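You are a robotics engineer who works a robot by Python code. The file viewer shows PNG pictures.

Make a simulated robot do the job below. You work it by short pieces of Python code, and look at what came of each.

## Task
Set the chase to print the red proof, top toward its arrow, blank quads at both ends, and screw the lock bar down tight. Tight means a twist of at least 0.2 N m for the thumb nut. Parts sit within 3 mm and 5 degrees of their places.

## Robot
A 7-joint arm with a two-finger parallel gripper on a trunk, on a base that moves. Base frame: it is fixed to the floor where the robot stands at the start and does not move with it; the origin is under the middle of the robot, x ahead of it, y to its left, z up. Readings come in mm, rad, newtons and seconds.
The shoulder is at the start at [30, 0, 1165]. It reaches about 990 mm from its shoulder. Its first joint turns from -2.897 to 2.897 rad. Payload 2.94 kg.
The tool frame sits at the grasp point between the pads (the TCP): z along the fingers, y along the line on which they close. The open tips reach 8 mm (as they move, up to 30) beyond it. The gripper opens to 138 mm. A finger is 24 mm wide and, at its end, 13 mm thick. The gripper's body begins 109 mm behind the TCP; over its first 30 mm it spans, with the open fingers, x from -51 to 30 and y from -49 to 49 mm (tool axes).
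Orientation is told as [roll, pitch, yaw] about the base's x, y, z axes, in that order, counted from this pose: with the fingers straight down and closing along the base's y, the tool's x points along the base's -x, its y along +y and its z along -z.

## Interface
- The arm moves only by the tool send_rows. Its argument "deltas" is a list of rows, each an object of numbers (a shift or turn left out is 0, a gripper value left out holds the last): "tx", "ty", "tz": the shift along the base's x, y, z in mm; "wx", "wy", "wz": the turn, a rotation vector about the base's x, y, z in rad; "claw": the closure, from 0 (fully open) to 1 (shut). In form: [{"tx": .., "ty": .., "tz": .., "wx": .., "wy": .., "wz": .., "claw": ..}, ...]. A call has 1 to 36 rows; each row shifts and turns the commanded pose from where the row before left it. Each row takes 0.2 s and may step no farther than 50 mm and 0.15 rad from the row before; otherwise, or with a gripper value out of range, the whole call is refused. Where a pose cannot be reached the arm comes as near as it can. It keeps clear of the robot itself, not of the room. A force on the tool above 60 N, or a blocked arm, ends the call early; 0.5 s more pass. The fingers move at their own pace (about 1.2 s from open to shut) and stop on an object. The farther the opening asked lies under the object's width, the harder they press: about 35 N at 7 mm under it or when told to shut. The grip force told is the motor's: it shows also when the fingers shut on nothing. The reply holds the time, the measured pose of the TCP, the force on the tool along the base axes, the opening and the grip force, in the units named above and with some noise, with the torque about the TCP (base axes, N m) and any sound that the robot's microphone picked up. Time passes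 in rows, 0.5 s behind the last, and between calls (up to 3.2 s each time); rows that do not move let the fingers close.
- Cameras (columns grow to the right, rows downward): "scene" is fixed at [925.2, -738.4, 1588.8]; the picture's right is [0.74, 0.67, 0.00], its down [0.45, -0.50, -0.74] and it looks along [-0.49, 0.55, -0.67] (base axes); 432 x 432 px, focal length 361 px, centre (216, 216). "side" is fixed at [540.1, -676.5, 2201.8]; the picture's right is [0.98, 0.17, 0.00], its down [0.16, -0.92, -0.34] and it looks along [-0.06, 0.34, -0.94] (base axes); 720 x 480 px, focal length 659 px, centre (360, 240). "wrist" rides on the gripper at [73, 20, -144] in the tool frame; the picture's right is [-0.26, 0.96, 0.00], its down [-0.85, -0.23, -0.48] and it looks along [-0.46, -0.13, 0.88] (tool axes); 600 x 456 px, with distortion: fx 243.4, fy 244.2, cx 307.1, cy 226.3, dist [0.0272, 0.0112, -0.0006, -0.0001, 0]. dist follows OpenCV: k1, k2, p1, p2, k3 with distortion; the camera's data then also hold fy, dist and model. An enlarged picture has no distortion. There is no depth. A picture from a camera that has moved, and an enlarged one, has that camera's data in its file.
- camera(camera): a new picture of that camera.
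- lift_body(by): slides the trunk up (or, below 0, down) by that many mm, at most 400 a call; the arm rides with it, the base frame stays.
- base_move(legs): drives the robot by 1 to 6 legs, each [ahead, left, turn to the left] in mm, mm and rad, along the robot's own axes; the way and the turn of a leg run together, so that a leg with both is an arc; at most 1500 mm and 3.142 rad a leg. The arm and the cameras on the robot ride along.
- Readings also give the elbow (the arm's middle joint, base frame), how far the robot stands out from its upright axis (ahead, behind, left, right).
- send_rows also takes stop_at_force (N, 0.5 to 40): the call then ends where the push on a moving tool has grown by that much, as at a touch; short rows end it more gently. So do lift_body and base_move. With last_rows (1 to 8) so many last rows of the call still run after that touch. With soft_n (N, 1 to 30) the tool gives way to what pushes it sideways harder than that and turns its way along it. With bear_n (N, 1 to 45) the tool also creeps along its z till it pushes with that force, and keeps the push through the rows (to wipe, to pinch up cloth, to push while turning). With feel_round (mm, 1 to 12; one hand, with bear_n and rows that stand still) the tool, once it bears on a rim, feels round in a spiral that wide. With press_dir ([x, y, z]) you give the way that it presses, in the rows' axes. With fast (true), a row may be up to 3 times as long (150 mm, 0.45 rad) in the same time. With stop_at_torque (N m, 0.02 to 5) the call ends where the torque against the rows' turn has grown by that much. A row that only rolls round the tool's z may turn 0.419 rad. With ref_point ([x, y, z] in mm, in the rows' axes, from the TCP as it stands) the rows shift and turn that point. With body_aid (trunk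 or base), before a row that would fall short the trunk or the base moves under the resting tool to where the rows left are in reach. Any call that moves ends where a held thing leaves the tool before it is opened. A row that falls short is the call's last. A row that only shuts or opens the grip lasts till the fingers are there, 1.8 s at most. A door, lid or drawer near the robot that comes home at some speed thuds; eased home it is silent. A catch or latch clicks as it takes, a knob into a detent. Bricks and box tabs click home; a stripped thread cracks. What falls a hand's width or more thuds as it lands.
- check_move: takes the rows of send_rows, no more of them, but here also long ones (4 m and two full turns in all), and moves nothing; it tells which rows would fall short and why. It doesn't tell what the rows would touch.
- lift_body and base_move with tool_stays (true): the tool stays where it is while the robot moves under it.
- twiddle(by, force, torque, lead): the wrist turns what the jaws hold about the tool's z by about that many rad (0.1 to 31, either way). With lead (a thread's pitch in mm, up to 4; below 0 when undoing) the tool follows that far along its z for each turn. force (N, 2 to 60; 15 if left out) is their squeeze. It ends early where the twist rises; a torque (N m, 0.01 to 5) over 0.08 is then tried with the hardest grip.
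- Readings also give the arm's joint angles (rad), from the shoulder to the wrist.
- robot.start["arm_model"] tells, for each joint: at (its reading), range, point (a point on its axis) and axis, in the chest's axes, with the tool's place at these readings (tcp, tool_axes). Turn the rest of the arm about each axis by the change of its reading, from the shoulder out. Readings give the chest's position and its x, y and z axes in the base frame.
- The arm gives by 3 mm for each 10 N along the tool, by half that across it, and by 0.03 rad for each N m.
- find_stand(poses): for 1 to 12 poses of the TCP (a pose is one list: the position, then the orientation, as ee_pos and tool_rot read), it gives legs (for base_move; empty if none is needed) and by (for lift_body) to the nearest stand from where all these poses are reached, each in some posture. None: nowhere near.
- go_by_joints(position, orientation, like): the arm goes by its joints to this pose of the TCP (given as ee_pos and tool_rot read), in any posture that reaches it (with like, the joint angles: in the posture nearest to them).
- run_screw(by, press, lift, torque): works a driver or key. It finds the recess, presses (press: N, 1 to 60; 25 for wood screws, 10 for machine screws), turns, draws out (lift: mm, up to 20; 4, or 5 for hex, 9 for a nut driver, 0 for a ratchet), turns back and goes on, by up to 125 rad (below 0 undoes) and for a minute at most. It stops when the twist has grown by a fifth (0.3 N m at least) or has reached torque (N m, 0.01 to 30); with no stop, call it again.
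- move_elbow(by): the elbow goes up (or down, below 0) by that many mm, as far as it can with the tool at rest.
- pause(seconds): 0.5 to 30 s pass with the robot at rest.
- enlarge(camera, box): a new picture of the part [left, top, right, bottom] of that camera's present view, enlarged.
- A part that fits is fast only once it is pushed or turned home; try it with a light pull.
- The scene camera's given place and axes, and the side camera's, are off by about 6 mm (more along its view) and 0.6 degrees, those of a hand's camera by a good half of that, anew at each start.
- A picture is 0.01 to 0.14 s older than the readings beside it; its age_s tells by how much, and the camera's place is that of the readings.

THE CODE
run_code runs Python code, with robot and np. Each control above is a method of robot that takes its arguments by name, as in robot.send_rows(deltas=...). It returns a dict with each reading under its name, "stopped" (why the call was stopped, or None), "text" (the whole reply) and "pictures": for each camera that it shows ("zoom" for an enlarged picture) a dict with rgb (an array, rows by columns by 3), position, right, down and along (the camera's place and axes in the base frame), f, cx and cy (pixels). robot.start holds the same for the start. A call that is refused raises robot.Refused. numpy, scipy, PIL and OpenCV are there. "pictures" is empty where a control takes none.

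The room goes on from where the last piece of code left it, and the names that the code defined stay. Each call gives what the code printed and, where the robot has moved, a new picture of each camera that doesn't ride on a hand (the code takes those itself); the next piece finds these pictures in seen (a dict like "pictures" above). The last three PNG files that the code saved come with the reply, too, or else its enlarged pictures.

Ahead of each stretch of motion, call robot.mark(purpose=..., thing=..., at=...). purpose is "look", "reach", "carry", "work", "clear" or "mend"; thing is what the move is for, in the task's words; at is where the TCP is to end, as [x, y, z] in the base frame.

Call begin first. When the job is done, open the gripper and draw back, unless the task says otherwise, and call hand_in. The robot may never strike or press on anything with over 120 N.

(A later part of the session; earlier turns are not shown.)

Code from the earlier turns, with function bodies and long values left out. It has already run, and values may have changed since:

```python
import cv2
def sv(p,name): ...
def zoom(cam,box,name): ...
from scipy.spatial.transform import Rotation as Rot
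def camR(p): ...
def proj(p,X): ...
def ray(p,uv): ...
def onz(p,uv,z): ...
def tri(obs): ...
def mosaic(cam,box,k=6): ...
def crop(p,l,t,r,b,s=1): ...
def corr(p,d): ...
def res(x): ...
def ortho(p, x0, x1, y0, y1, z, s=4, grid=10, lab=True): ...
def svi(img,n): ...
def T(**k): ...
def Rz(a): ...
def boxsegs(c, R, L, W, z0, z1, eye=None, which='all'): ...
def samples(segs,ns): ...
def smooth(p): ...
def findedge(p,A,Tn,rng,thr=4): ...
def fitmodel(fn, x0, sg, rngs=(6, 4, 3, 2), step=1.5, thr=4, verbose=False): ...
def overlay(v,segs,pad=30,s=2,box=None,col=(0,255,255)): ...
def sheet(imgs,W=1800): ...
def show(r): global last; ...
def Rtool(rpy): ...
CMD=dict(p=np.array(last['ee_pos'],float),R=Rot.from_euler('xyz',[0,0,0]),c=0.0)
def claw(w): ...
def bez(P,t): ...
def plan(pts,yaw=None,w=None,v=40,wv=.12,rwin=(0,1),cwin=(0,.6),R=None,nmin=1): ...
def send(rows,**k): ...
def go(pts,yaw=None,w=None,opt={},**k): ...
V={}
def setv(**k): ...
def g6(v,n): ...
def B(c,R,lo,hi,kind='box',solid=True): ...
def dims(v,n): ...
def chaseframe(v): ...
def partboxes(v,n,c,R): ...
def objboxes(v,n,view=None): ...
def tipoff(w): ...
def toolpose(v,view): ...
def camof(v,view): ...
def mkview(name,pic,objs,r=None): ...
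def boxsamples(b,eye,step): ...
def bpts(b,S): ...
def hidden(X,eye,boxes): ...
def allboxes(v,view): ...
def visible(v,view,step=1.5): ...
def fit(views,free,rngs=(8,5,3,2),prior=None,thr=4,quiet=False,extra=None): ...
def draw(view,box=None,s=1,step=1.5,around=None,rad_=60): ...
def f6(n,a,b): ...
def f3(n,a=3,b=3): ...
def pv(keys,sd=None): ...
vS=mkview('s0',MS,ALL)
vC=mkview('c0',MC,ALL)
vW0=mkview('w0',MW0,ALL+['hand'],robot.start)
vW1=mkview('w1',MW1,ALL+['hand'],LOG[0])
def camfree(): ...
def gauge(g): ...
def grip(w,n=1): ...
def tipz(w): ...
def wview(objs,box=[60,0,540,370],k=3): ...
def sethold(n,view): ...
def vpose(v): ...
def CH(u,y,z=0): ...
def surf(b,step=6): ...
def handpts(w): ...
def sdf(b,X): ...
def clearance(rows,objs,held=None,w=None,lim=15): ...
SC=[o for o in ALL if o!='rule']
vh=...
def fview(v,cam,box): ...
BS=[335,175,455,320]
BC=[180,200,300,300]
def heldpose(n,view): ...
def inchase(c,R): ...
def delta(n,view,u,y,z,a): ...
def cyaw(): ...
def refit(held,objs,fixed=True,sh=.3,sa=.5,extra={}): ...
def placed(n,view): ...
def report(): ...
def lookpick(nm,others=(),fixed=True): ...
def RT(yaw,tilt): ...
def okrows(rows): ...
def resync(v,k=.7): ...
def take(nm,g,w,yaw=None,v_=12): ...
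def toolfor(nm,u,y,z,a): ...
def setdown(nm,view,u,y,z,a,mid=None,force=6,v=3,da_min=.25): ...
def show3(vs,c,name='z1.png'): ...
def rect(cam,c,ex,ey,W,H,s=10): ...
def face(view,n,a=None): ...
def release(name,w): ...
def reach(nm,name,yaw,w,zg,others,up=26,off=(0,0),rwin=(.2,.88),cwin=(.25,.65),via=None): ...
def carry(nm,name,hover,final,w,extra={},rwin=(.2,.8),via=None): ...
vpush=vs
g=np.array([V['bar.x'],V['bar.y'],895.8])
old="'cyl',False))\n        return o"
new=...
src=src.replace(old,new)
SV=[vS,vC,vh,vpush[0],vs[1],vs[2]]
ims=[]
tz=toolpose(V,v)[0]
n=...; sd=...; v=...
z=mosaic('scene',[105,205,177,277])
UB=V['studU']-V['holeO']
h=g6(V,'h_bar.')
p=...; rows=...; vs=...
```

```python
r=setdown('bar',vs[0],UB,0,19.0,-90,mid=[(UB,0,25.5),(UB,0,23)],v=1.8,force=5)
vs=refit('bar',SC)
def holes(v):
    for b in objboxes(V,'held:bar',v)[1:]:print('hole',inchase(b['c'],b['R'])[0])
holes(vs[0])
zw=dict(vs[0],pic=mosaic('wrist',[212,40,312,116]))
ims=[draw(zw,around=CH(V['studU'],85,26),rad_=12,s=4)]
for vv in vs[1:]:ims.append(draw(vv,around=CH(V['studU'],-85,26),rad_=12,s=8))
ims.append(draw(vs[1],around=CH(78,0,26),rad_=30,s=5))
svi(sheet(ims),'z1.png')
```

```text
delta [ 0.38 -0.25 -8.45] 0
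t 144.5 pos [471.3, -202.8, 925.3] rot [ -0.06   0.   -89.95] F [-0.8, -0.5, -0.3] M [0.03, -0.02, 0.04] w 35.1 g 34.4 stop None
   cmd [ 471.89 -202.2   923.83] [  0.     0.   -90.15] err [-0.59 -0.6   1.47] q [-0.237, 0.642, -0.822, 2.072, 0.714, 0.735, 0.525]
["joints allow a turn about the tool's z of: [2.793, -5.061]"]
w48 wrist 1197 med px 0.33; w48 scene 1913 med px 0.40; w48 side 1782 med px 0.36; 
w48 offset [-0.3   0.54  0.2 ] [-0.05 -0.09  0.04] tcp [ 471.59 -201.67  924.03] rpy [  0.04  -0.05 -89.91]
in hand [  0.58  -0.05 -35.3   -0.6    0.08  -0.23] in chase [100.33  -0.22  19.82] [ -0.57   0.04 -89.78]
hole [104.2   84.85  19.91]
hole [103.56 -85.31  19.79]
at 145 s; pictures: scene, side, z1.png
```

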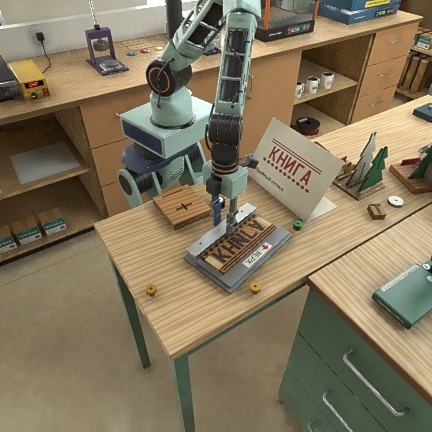

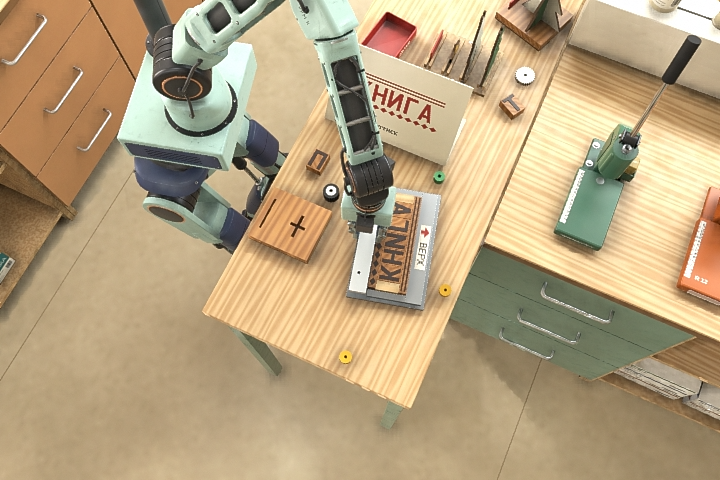

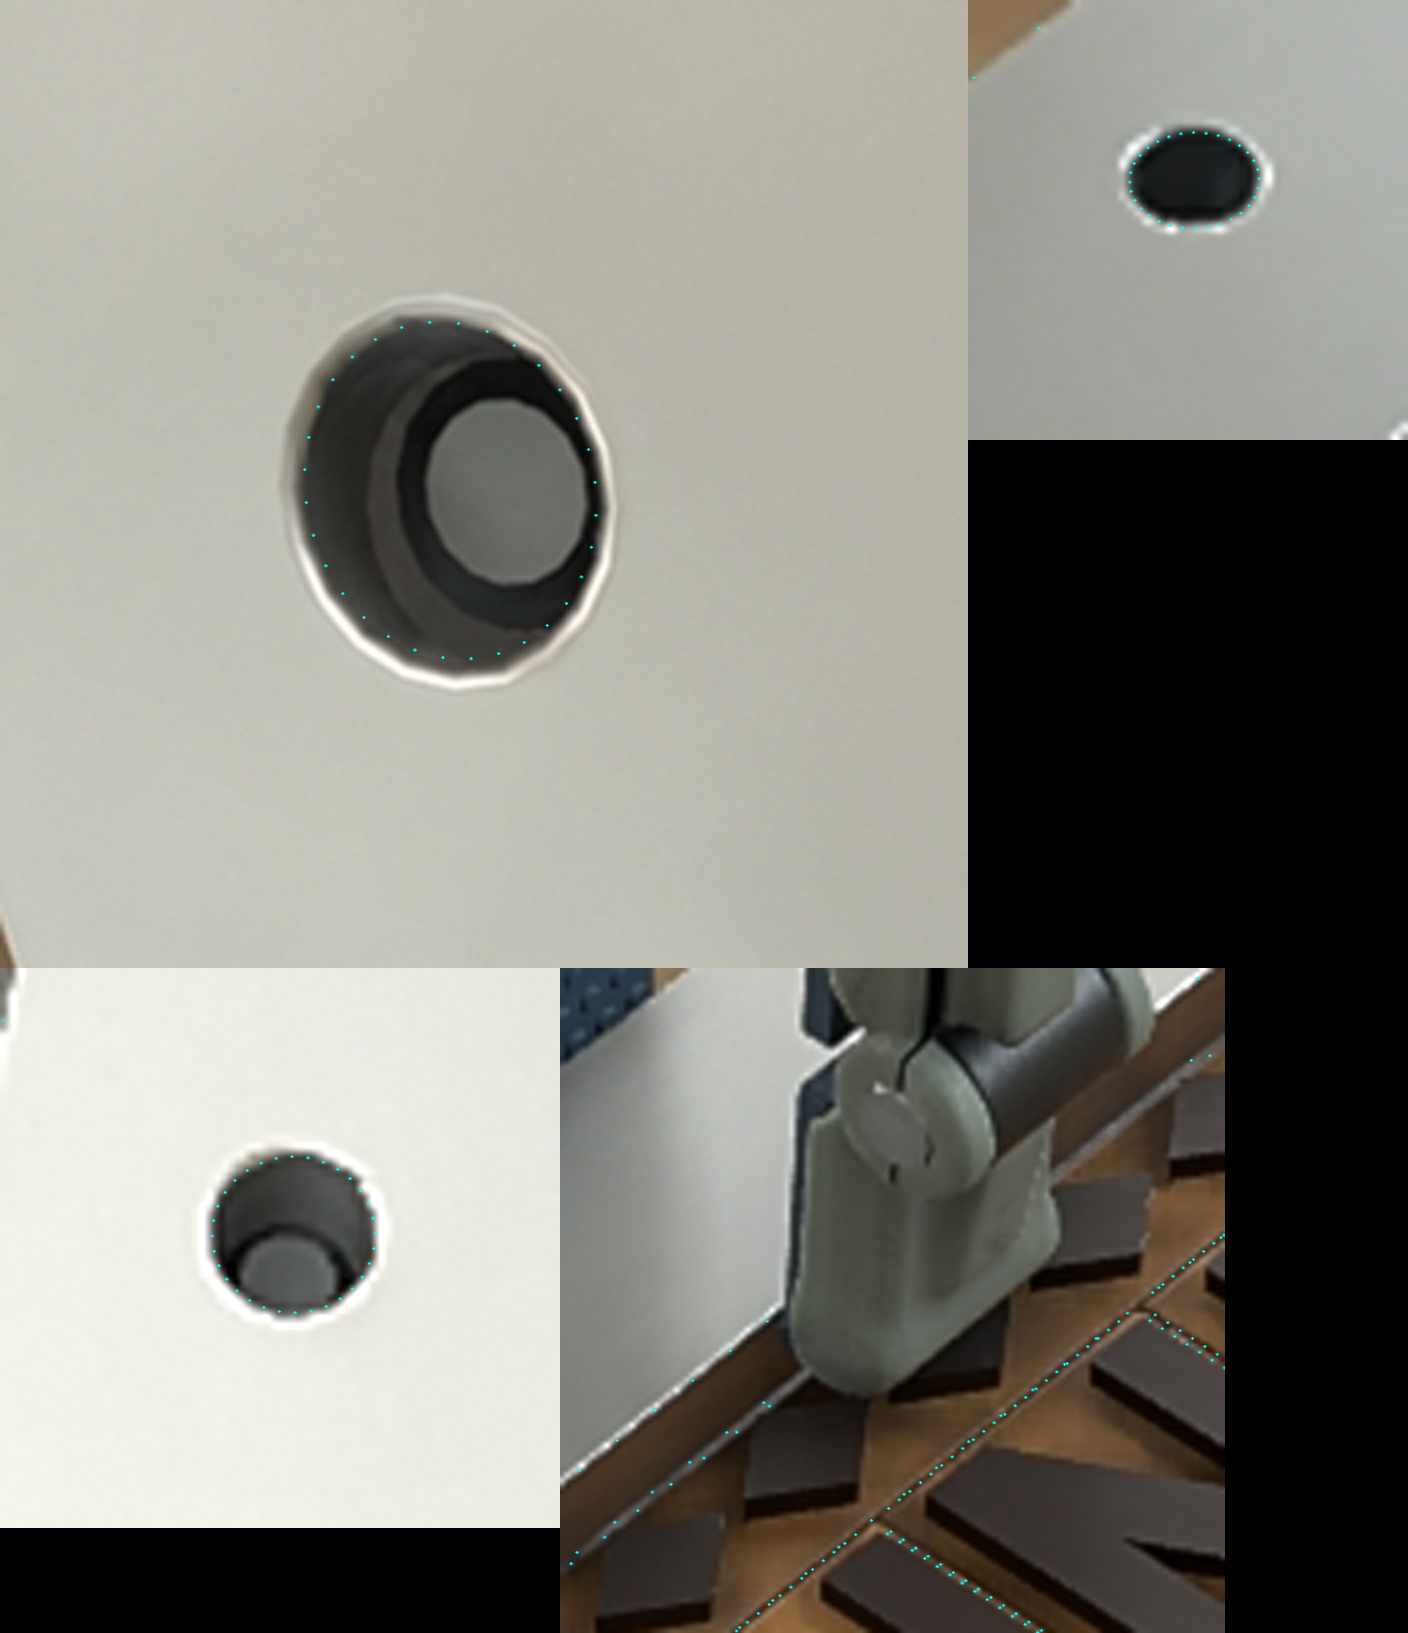

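```python
placed('bar',vs[0]);release('lock bar',42)
v=wview(SC);n=v['name']+'.';vs=[v,fview(v,'scene',BC),fview(v,'side',BS)]
sd=fit(vs,{**f6(n,1.5,.003),**f3('bar@c',1,.5),'bar@c.z':1},rngs=(8,5,3,2));vpose(v);report()
svi(draw(vs[0]),'z1.png');svi(sheet([draw(vs[1]),draw(vs[2])]),'z2.png')
```

```text
t 145.1 pos [471.2, -202.9, 925.2] rot [  0.06   0.   -89.9 ] F [-1.1, 0.3, 2.2] M [0.0, -0.06, -0.01] w 41.7 g 0.0 stop None
   cmd [ 471.89 -202.2   923.83] [  0.     0.   -90.15] err [-0.69 -0.7   1.37] q [-0.236, 0.641, -0.82, 2.072, 0.716, 0.731, 0.522]
['mean force: [-0.82, 0.0, 1.1]', "joints allow a turn about the tool's z of: [2.793, -5.061]"]
w49 wrist 1412 med px 0.31; w49 scene 1892 med px 0.42; w49 side 1844 med px 0.35; 
w49 offset [-0.49  0.5   0.16] [-0.04 -0.12  0.01] tcp [ 471.4  -201.7   923.99] rpy [  0.17  -0.04 -89.89]
  rule@c  u 8.30 y -0.23 z 0.89 a -89.92
  q1@c    u 40.81 y -101.13 z 0.65 a 0.09
  q2@c    u 40.53 y 101.53 z 0.80 a -0.15
  N@c     u 40.55 y -0.79 z 0.65 a 0.09
  H@c     u 40.59 y -36.98 z 0.65 a -0.05
  K@c     u 40.65 y -73.01 z 0.65 a -0.10
  L@c     u 40.59 y 35.67 z 0.83 a 0.01
  A@c     u 40.45 y 72.37 z 0.80 a 0.06
  dia@c   u 72.48 y 0.86 z 0.89 a -89.98
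  bar@c   u 100.81 y -0.43 z 0.56 a -90.00
at 145 s; pictures: scene, side, z1.png, z2.png
```

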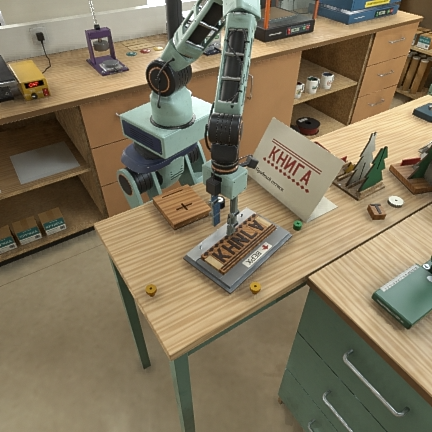

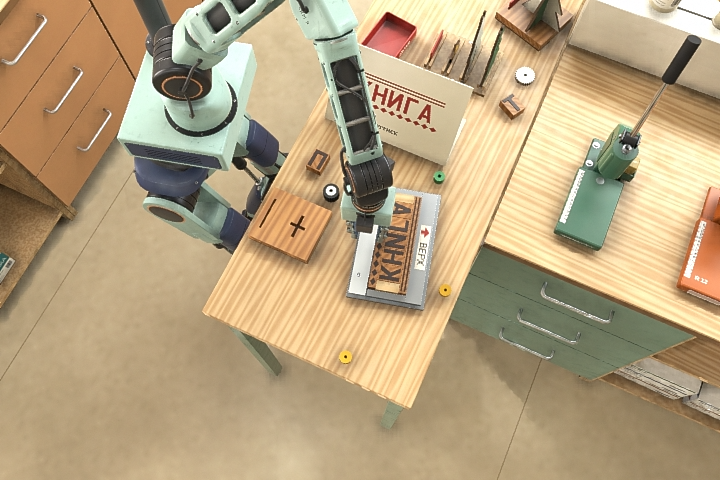

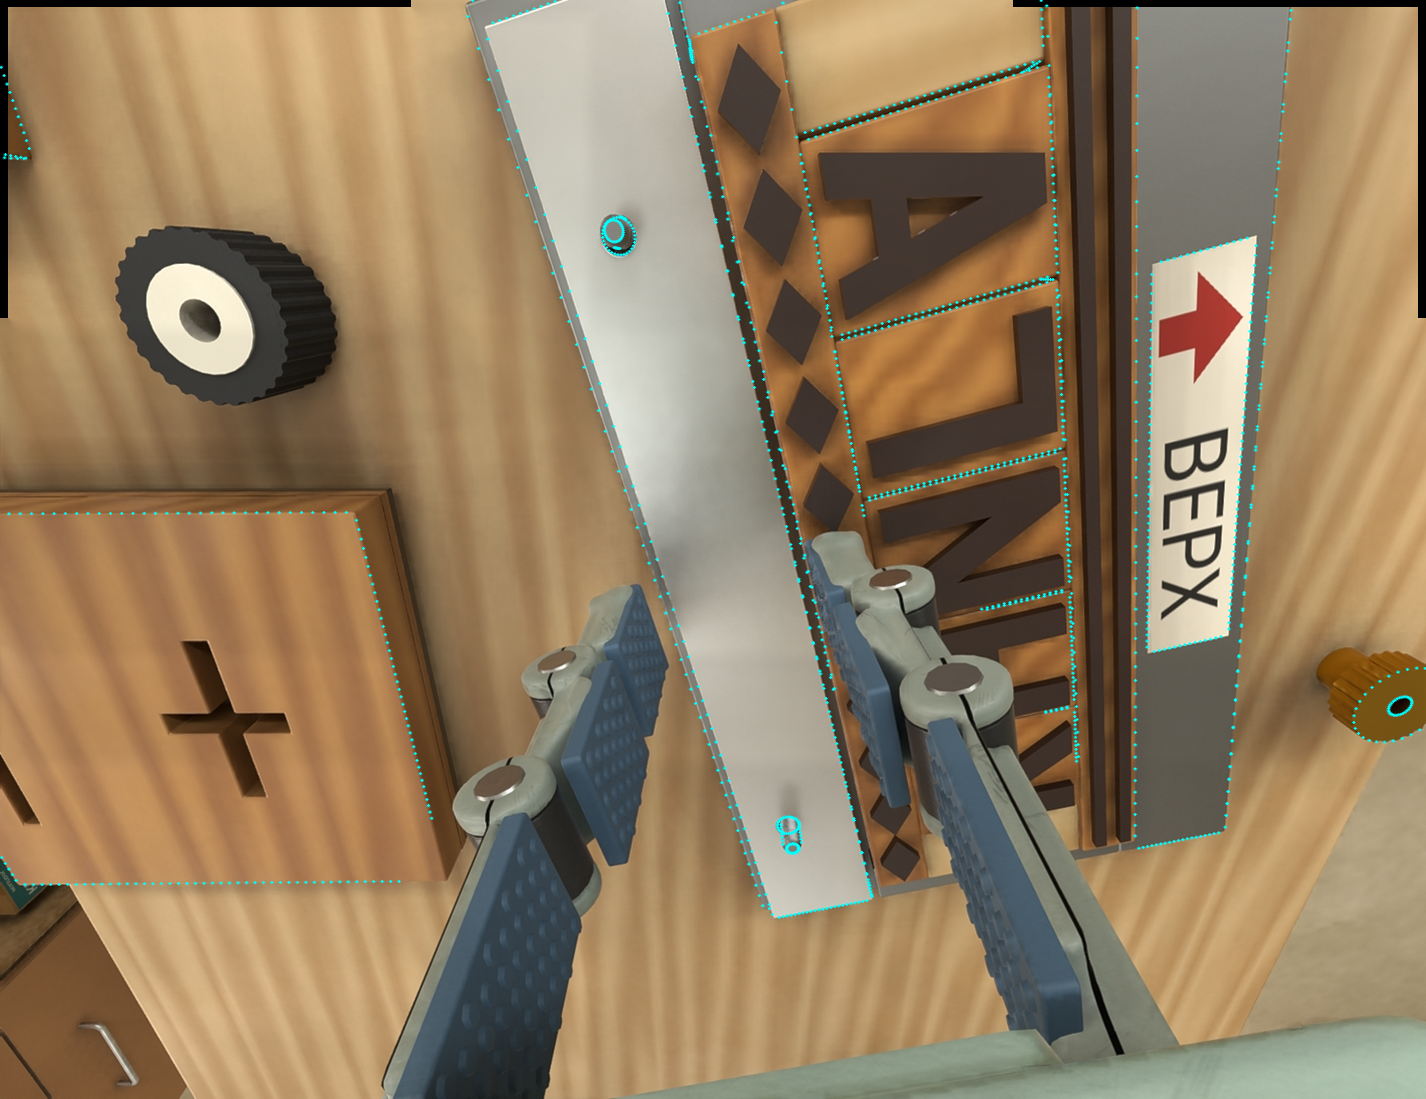

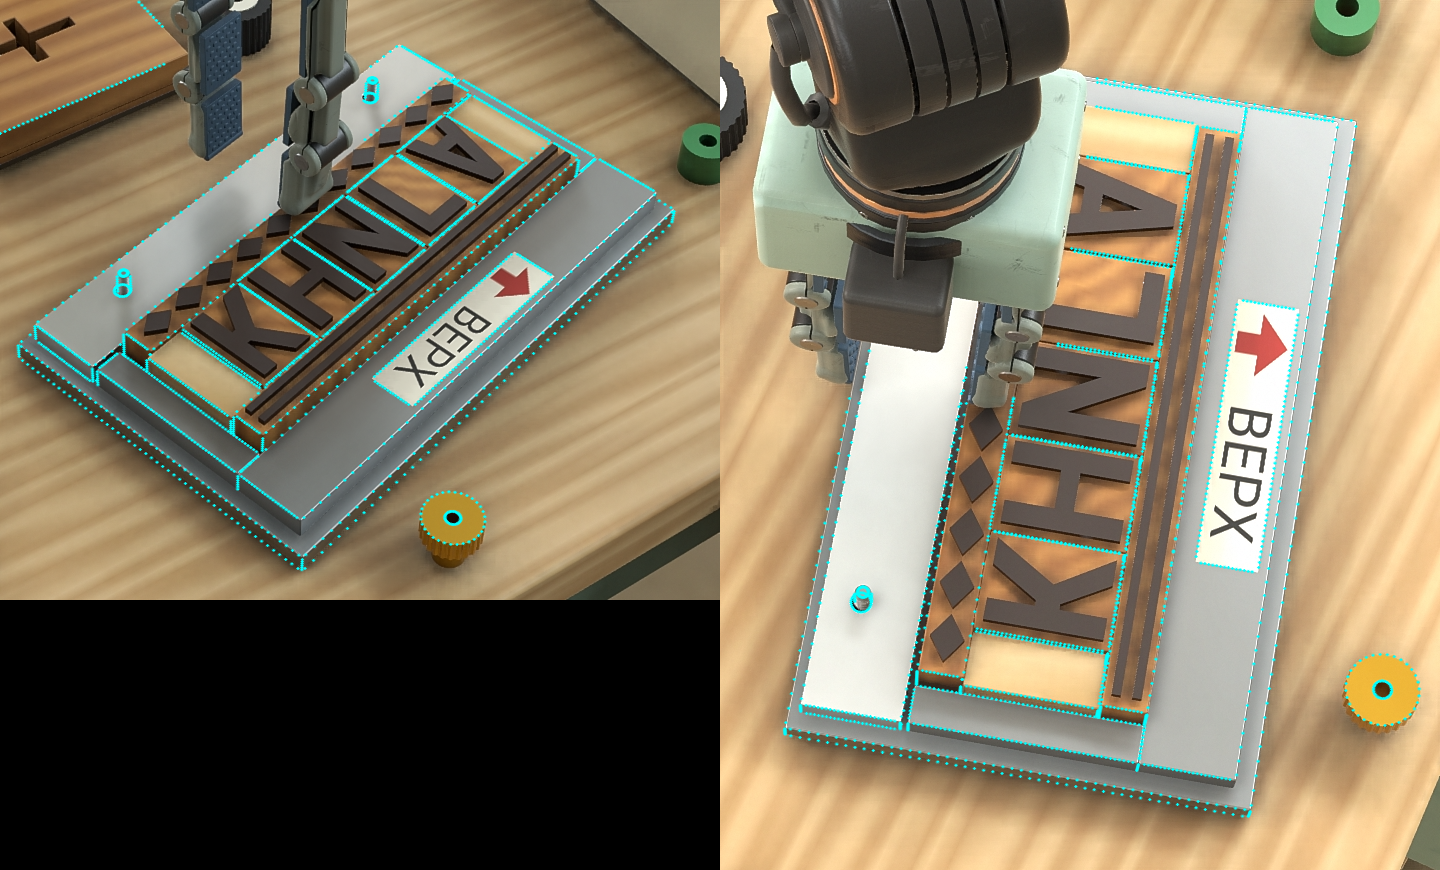

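```python
ZN=906.0
def reachnut(nm,name,yaw,rwin=(.15,.88)):
    g=np.array([V[nm+'.x'],V[nm+'.y'],ZN]);p=CMD['p'];m=(p+g)/2;m[2]=975
    rows=plan([p+[0,0,40],m,g+[0,0,55],g+[0,0,22]],yaw=yaw,w=38,cwin=(.3,.6),rwin=rwin,v=36,wv=.145)
    clearance(rows,SC,lim=12);assert okrows(rows)
    robot.mark(purpose='reach',thing=name,at=list(g))
    r=send(rows)
    vs=lookpick(nm,['bar@c']);resync(vs[0],.6);svi(draw(vs[0]),'z1.png');return vs
vs=reachnut('n1','first thumb nut',-15)
z=mosaic('wrist',[260,150,360,226]);sv(z,'z2.png')
```

```text
clearance (17 rows): {('hand', 'N@c'): (4.9, 0), ('hand', 'H@c'): (8.7, 0), ('hand', 'L@c'): (7.6, 0), ('hand', 'dia@c'): (2.1, 0)}
t 148.8 pos [472.4, -459.1, 927.0] rot [  0.06  -0.11 -14.95] F [0.1, -0.1, -0.5] M [0.0, -0.01, 0.0] w 37.5 g 0.1 stop None
   cmd [ 471.52 -460.27  928.  ] [  0.   0. -15.] err [ 0.88  1.17 -1.  ] q [0.536, 0.862, -0.497, 1.44, 0.461, 0.955, -0.894]
["joints allow a turn about the tool's z of: [4.189, -2.967]"]
w50 wrist 503 med px 0.46; w50 scene 1936 med px 0.40; w50 side 2092 med px 0.35; 
w50 offset [ 0.62  0.43 -0.65] [-0.2   0.02  0.08] tcp [ 472.14 -459.84  927.35] rpy [ -0.14  -0.15 -14.87]
n1.x 471.38(0.27), n1.y -460.44(0.25), n1.a -0.00(1.00)
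  rule@c  u 8.30 y -0.23 z 0.89 a -89.92
  q1@c    u 40.81 y -101.13 z 0.65 a 0.09
  q2@c    u 40.53 y 101.53 z 0.80 a -0.15
  N@c     u 40.55 y -0.79 z 0.65 a 0.09
  H@c     u 40.59 y -36.98 z 0.65 a -0.05
  K@c     u 40.65 y -73.01 z 0.65 a -0.10
  L@c     u 40.59 y 35.67 z 0.83 a 0.01
  A@c     u 40.45 y 72.37 z 0.80 a 0.06
  dia@c   u 72.48 y 0.86 z 0.89 a -89.98
  bar@c   u 100.76 y -0.40 z 0.66 a -89.99
at 149 s; pictures: scene, side, z1.png, z2.png
```

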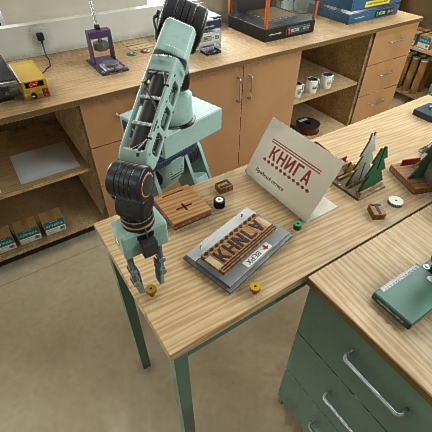

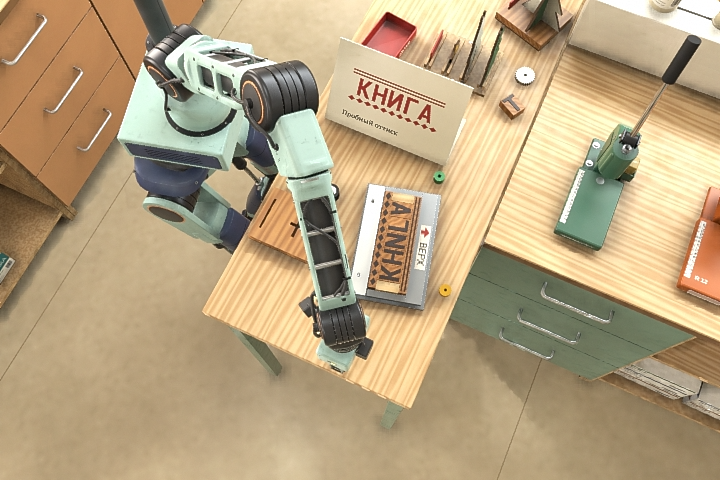

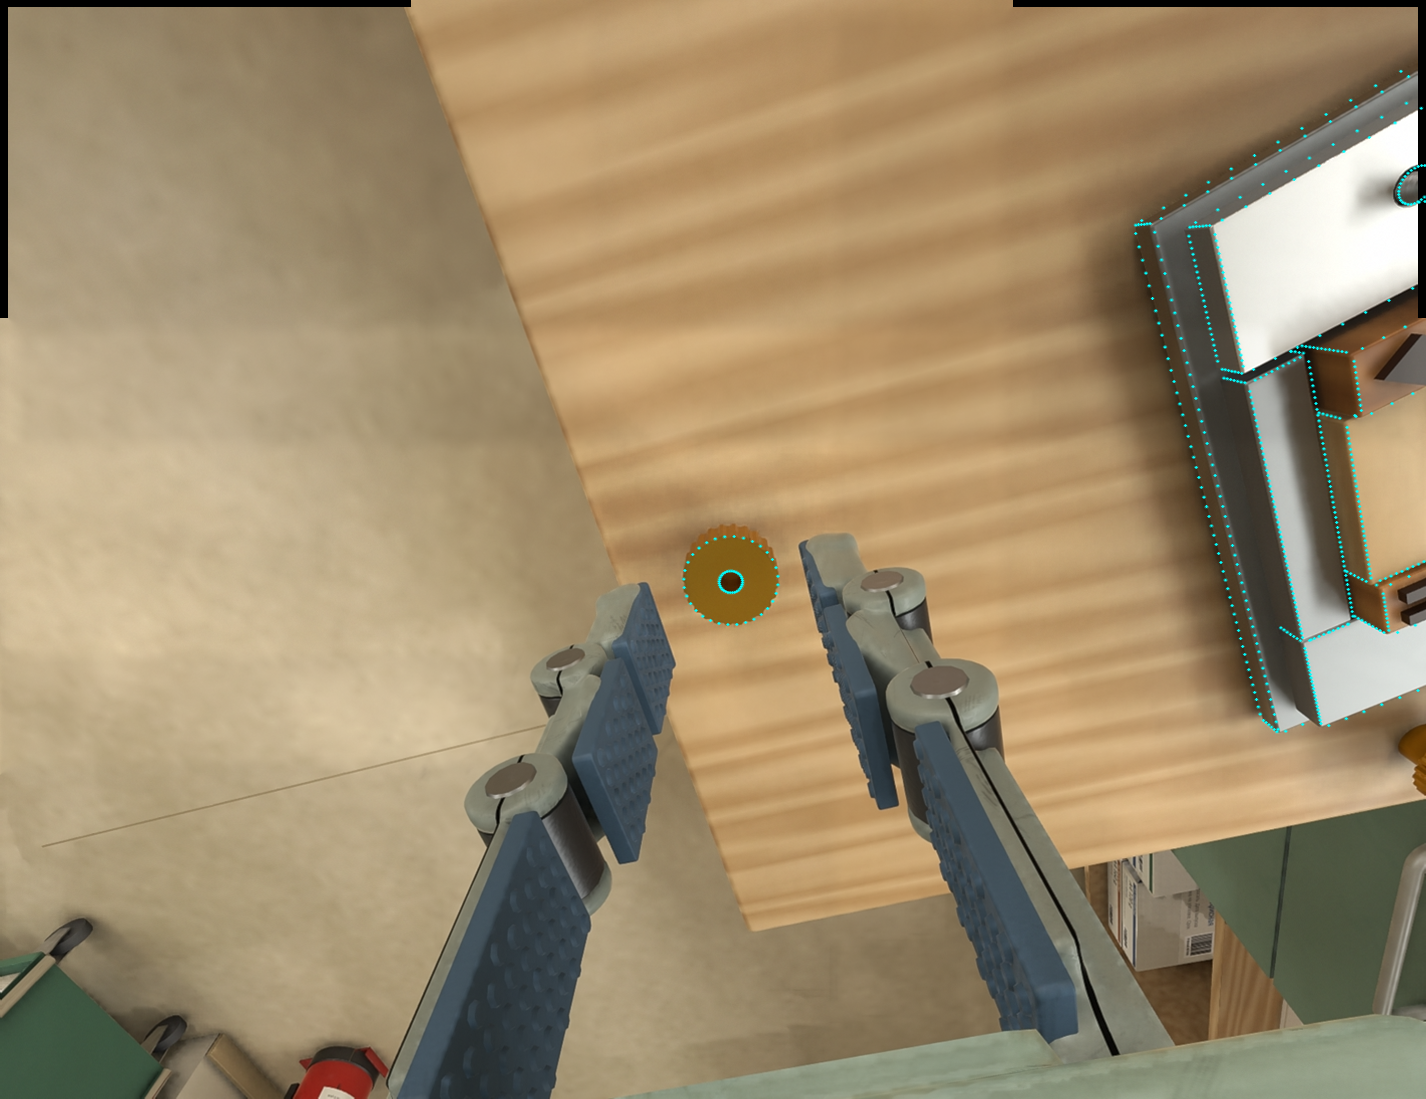

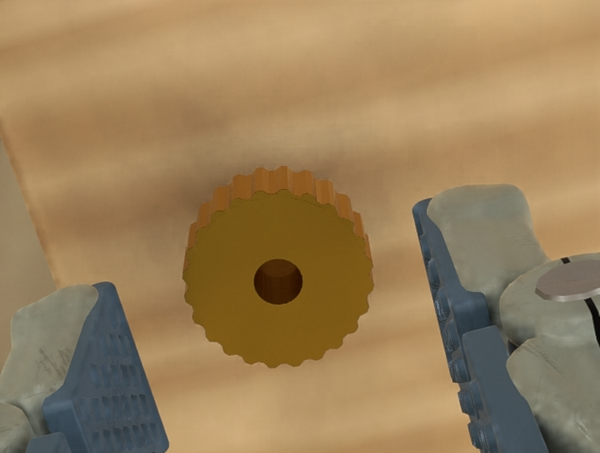

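```python
old="B(c,R,[-q,-q,0],[q,q,h],'circle',False)]"
new="B(c,R,[-q,-q,0],[q,q,h],'circle',False),B(c,R,[-v['neck'],-v['neck'],0],[v['neck'],v['neck'],5],'cyl',False),B(c,R,[-13,-13,h-10],[13,13,h],'cyl',False)]"
assert old in src;src=src.replace(old,new);setv(neck=6.8);exec(src)
sd=fit([vC,vW0,vW1],dict(neck=1),rngs=(4,3,2));pv(sd,sd)
def carrynut(nm,name,ys,yaw):
    for i in(3,4,5):V['h_%s.%d'%(nm,i)]=0.
    return carry(nm,name,(V['studU'],ys,27.5,yaw),(V['studU'],ys,21,yaw),26,rwin=(.1,.88))
vg=take('n1',[V['n1.x'],V['n1.y'],ZN],20)
vs=carrynut('n1','first thumb nut',-85.1,60)
```

```text
c0 scene 3620 med px 0.42; w0 wrist 1835 med px 0.46; w1 wrist 2261 med px 0.43; 
neck 6.74(0.10)
t 150.8 pos [470.9, -459.9, 905.9] rot [  0.06  -0.11 -14.95] F [0.3, 0.0, -0.4] M [0.01, 0.01, 0.02] w 25.3 g 20.0 stop None
   cmd [ 471.38 -460.44  906.  ] [  0.   0. -15.] err [-0.48  0.54 -0.1 ] q [0.548, 0.894, -0.482, 1.445, 0.473, 0.916, -0.902]
['mean force: [0.01, 0.18, -0.14]', "joints allow a turn about the tool's z of: [4.189, -2.967]"]
w51 wrist 378 med px 0.59; 
w51 offset [-0.63 -0.84  0.46] [-0.16 -0.03 -0.02] tcp [ 470.75 -461.28  906.46] rpy [ -0.09  -0.18 -14.98]
n1.x 471.26(0.28), n1.y -461.48(0.31), n1.a -0.00(1.50)
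hold n1 [  0.39   0.02 -46.76   0.13   0.15  14.98]
clearance (16 rows): {}
t 154.5 pos [466.6, -288.1, 943.6] rot [-0.23 -0.34 59.53] F [-0.1, -0.2, -0.2] M [0.02, 0.01, -0.01] w 25.3 g 20.8 stop None
   cmd [ 467.43 -287.48  943.17] [ 0.    0.   59.64] err [-0.83 -0.62  0.43] q [0.438, 0.524, -0.215, 1.929, 0.176, 0.703, -1.798]
["joints allow a turn about the tool's z of: [5.585, -2.269]"]
w52 wrist 1187 med px 0.55; w52 scene 1892 med px 0.42; w52 side 1631 med px 0.36; 
w52 offset [-0.26  0.4  -0.54] [ 0.    0.06 -0.04] tcp [ 467.17 -287.07  942.62] rpy [-0.18 -0.32 59.49]
in hand [  0.43   0.   -46.66  -0.05  -0.    -0.  ] in chase [103.72 -84.52  27.05] [-0.23 -0.32 59.84]
at 154 s; pictures: scene, side, z1.png
```

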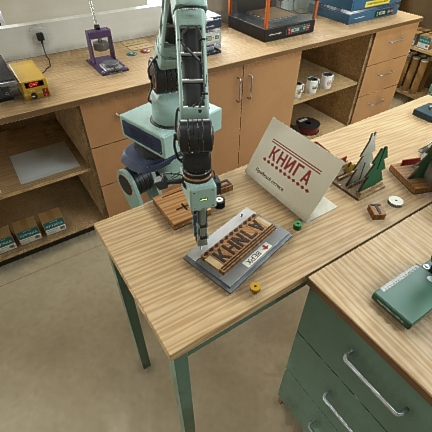

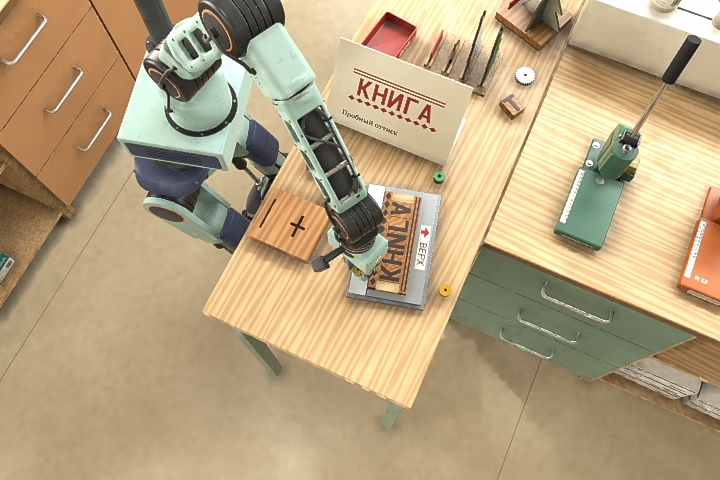

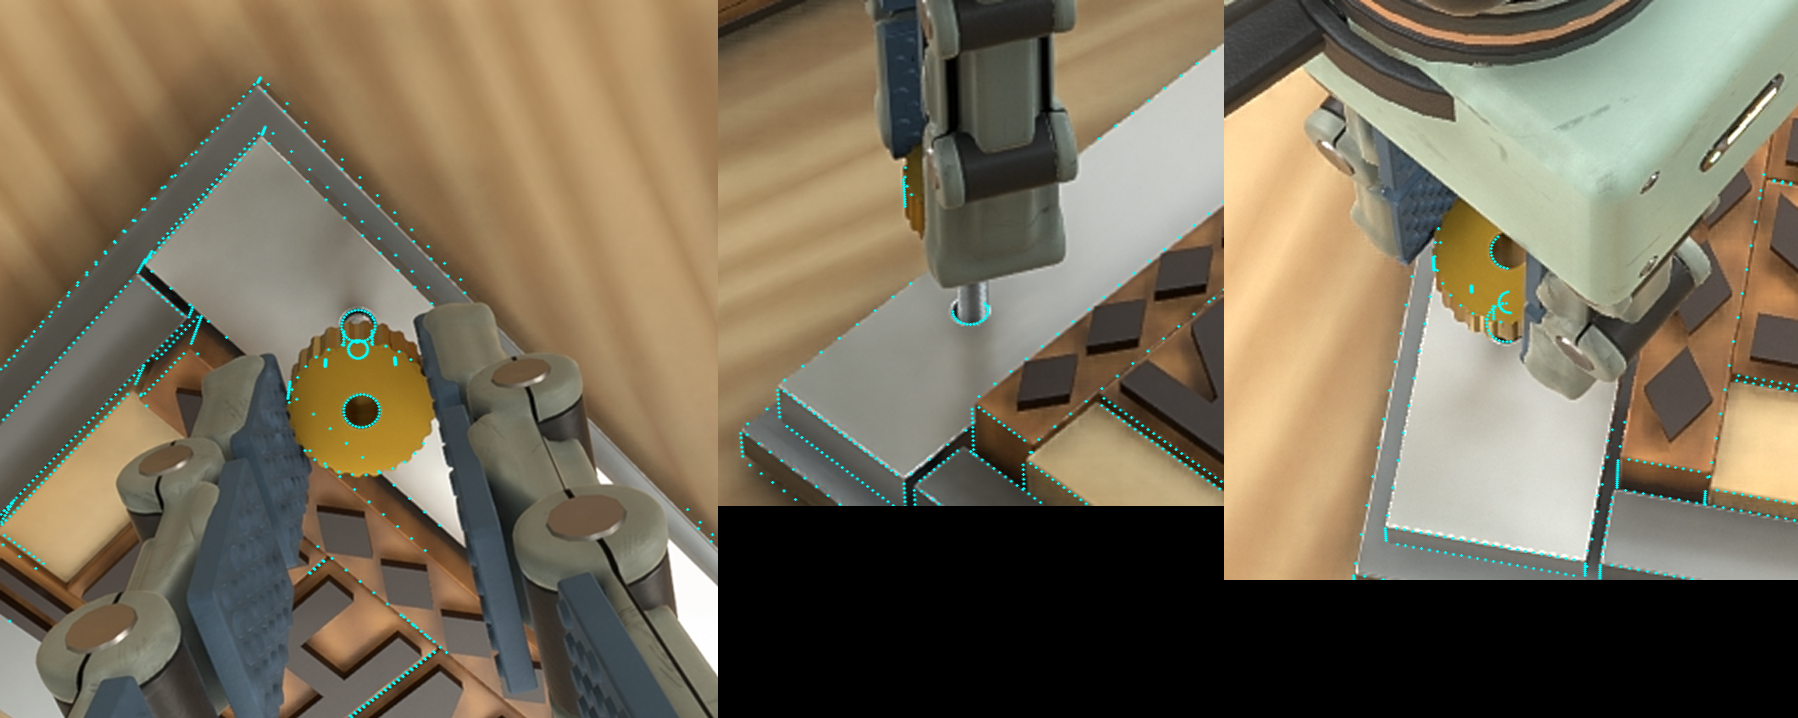

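```python
pre=CMD['p'].copy();dd=delta('n1',vs[0],V['studU'],-85.1,18.5,60)[0]
r=setdown('n1',vs[0],V['studU'],-85.1,18.5,59.84,mid=[(V['studU'],-85.1,25.5),(V['studU'],-85.1,23)],v=1.2,force=3)
if r['stopped']:CMD['p'][:2]=(pre+dd)[:2]
vs=refit('n1',SC);show3(vs,heldpose('n1',vs[0])[0])
```

```text
delta [-0.03 -0.58 -8.55] 0
t 156.9 pos [467.0, -288.1, 935.7] rot [-0.23 -0.34 59.53] F [-0.1, 0.1, -0.5] M [0.01, -0.02, 0.01] w 25.3 g 20.5 stop None
   cmd [ 467.41 -288.06  934.61] [ 0.    0.   59.64] err [-0.41 -0.04  1.09] q [0.445, 0.541, -0.209, 1.93, 0.18, 0.684, -1.803]
["joints allow a turn about the tool's z of: [5.585, -2.269]"]
w53 wrist 1100 med px 0.54; w53 scene 1862 med px 0.42; w53 side 1630 med px 0.35; 
w53 offset [-0.11  0.39 -0.66] [-0.03  0.04 -0.06] tcp [ 467.3  -287.66  933.96] rpy [-0.21 -0.3  59.47]
in hand [  0.44  -0.03 -46.59  -0.06  -0.04   0.  ] in chase [103.54 -85.14  18.46] [-0.27 -0.33 59.83]
at 157 s; pictures: scene, side, z1.png
```

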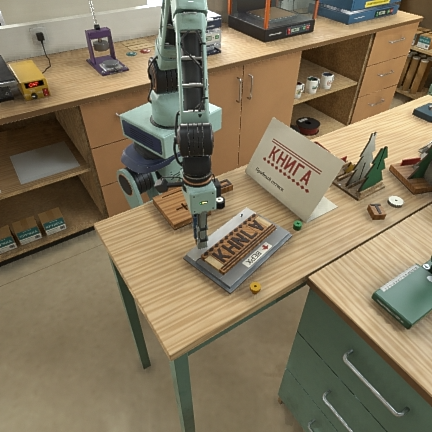

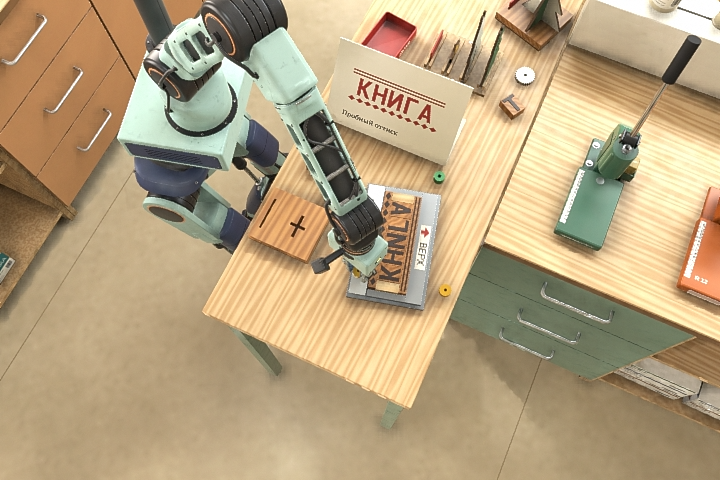

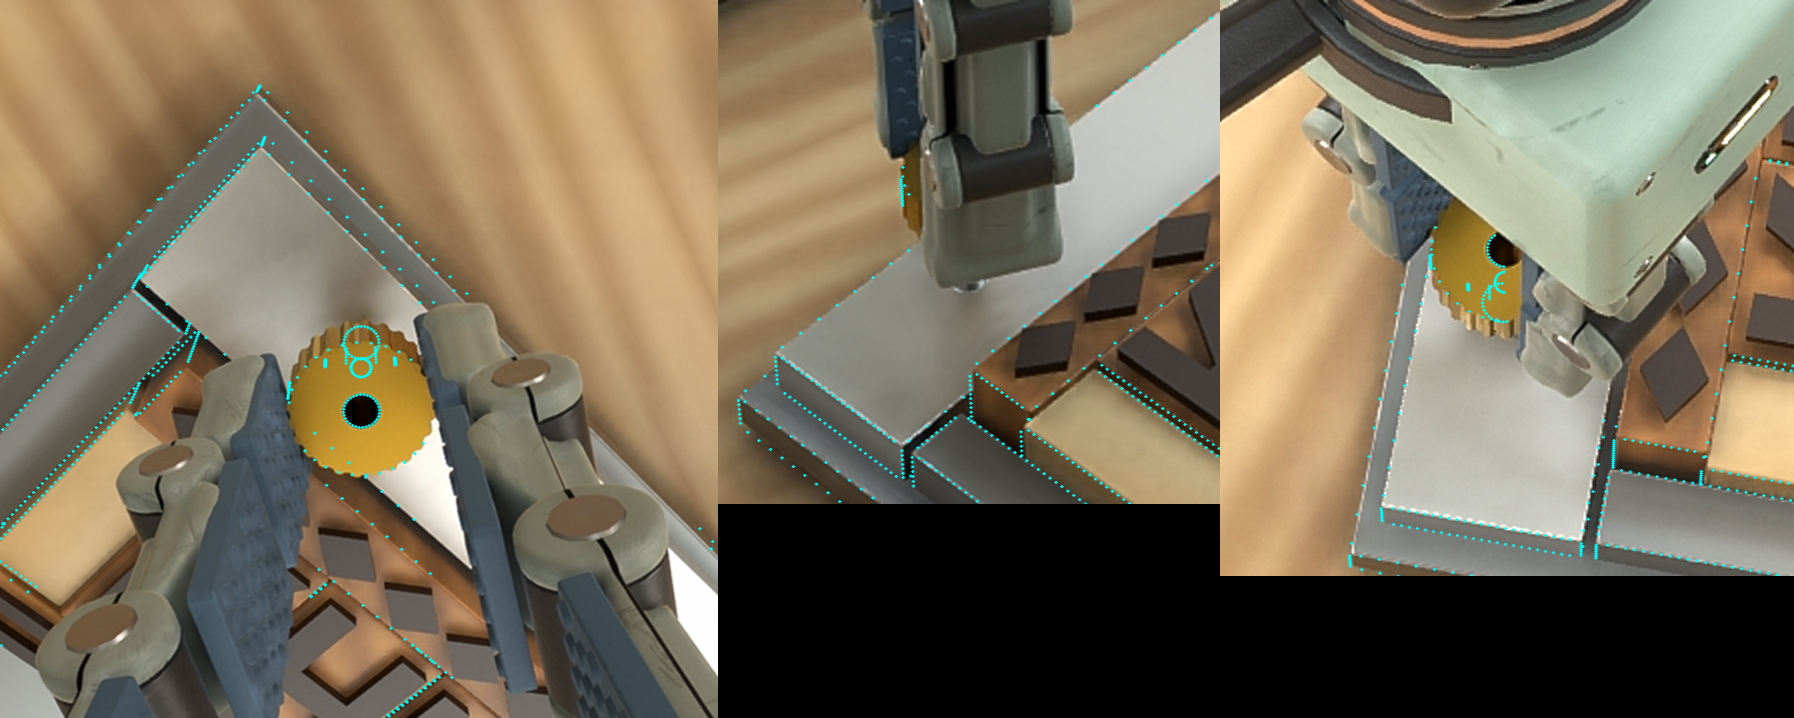

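```python
pre=CMD['p'].copy()
r=send([dict(tz=-.7)]*10,stop_at_force=3)
if r['stopped']:CMD['p'][:2]=pre[:2]
vs=refit('n1',SC,fixed=False)
```

```text
STOPPED; planned [ 467.41 -288.06  927.61]
time: 158.7
ee_pos: [467.1, -287.3, 931.8]
tool_rot: [-0.002, -0.006, 1.039]
wrist_force: [0.1, 0.5, 1.3]
moment: [-0.01, -0.04, 0.0]
width: 25.3
gripper_force: 20.2
joint angles: [0.445, 0.548, -0.208, 1.932, 0.182, 0.677, -1.803]
elbow: [282.1, -122.3, 1454.7]
joints allow a turn about the tool's z of: [5.585, -2.269]
trunk travel left (down, up): [-385.0, 69.0]
robot x, y, heading: [59.0, -26.7, 0.002]
stands out: [462.0, 283.0, 283.0, 339.0]
chest position: [60.7, -24.2, 1164.8]
chest axes: [[1.0, 0.0, 0.0], [0.0, 1.0, 0.0], [0.0, 0.0, 1.0]]
stopped in row 7: the force on the tool changed by as much as was asked; the commanded pose now lies on the row's line, as far along as the tool got
t 158.7 pos [467.1, -287.3, 931.8] rot [-0.11 -0.34 59.53] F [0.1, 0.5, 1.3] M [-0.01, -0.04, 0.0] w 25.3 g 20.2 stop stopped in row 7: the force on the tool changed by as much as was asked; the commanded pose now lies on the row's line, as far along as the tool got
   cmd [ 467.1 -287.3  931.8] [ 0.    0.   59.64] err [0. 0. 0.] q [0.445, 0.548, -0.208, 1.932, 0.182, 0.677, -1.803]
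["joints allow a turn about the tool's z of: [5.585, -2.269]", "stopped in row 7: the force on the tool changed by as much as was asked; the commanded pose now lies on the row's line, as far along as the tool got"]
w54 wrist 1102 med px 0.55; 
w54 offset [-0.12  0.54 -0.99] [-0.08 -0.01 -0.05] tcp [ 467.29 -287.51  930.81] rpy [-0.16 -0.28 59.48]
in hand [  0.45  -0.03 -46.58  -0.06  -0.06   0.  ] in chase [103.59 -84.99  15.32] [-0.22 -0.33 59.83]
at 159 s; pictures: scene, side, 968_zoom.png, 969_zoom.png, 970_zoom.png
```

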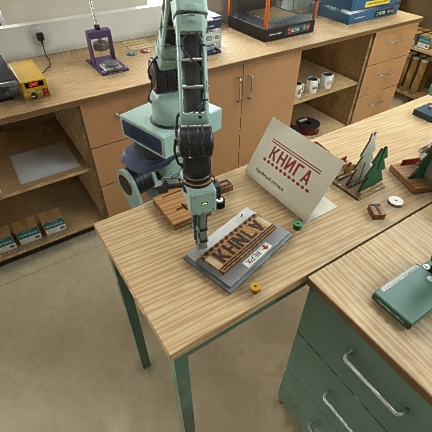

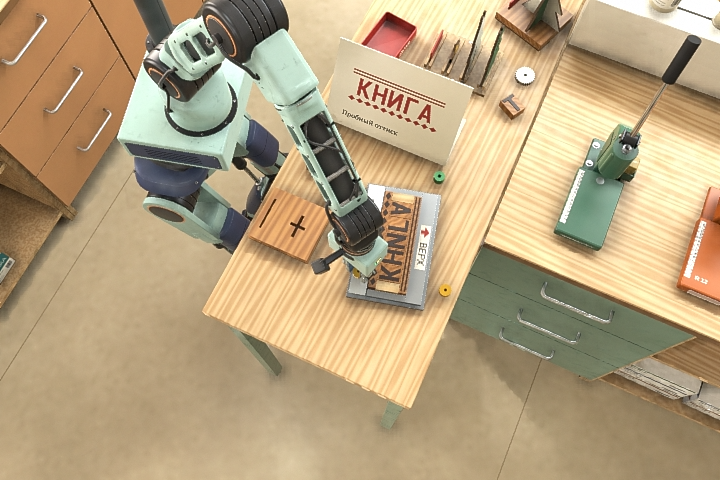

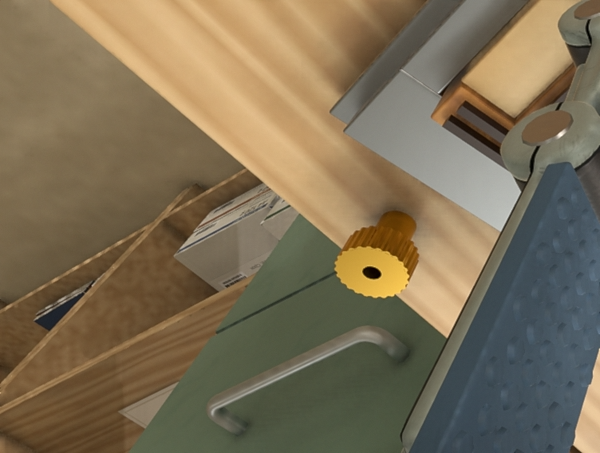

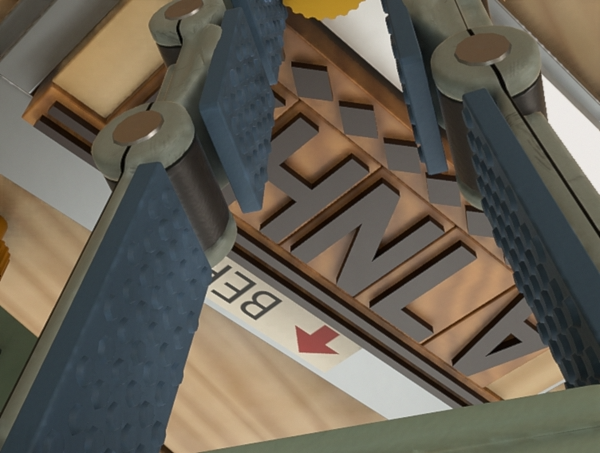

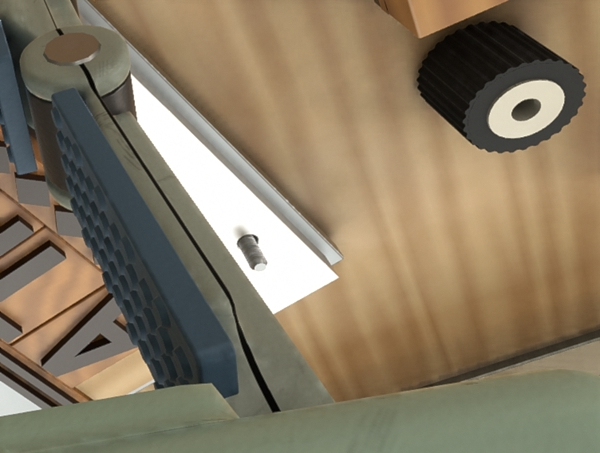

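```python
CMD['p'][2]=toolpose(V,vs[0])[0][2]
robot.mark(purpose='work',thing='first thumb nut',at=[467.4,-288,926.8])
r=robot.send_rows(deltas=[dict(wz=-.2)]+[dict(wz=-.4)]*12+[dict(wz=-.2)],bear_n=4,stop_at_torque=.15);show(r);print(r['text'])
def syncread(r):
    CMD['R']=Rot.from_euler('z',r['tool_rot'][2]);CMD['p'][2]=r['ee_pos'][2]
syncread(r)
vs=refit('n1',SC);show3(vs,heldpose('n1',vs[0])[0])
```

```text
t 162.3 pos [466.5, -287.7, 931.3] rot [ -0.29   0.   121.58] F [1.3, 1.6, 1.9] M [0.01, 0.0, 0.03] w 25.3 g 20.9 stop None
time: 162.3
ee_pos: [466.5, -287.7, 931.3]
tool_rot: [-0.005, 0.0, 2.122]
wrist_force: [1.3, 1.6, 1.9]
moment: [0.01, 0.0, 0.03]
width: 25.3
gripper_force: 20.9
joint angles: [-0.25, 0.981, -1.203, 1.93, 1.084, 1.077, 2.719]
elbow: [397.3, 19.3, 1354.1]
joints allow a turn about the tool's z of: [0.349, -6.283]
trunk travel left (down, up): [-385.0, 69.0]
robot x, y, heading: [59.0, -26.7, 0.002]
stands out: [462.0, 283.0, 283.0, 357.0]
chest position: [60.7, -24.0, 1164.8]
chest axes: [[1.0, 0.0, 0.0], [0.0, 1.0, -0.0002], [0.0, 0.0002, 1.0]]
w55 wrist 1433 med px 0.49; w55 scene 1973 med px 0.43; w55 side 1811 med px 0.37; 
w55 offset [-0.07  0.8  -1.51] [-0.06 -0.09  0.95] tcp [ 467.34 -287.25  929.79] rpy [ -0.34   0.1  122.53]
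in hand [  0.42   0.08 -46.51   0.13  -0.16   0.  ] in chase [104.04 -84.83  14.37] [ -0.21  -0.06 122.89]
at 162 s; pictures: scene, side, z1.png
```

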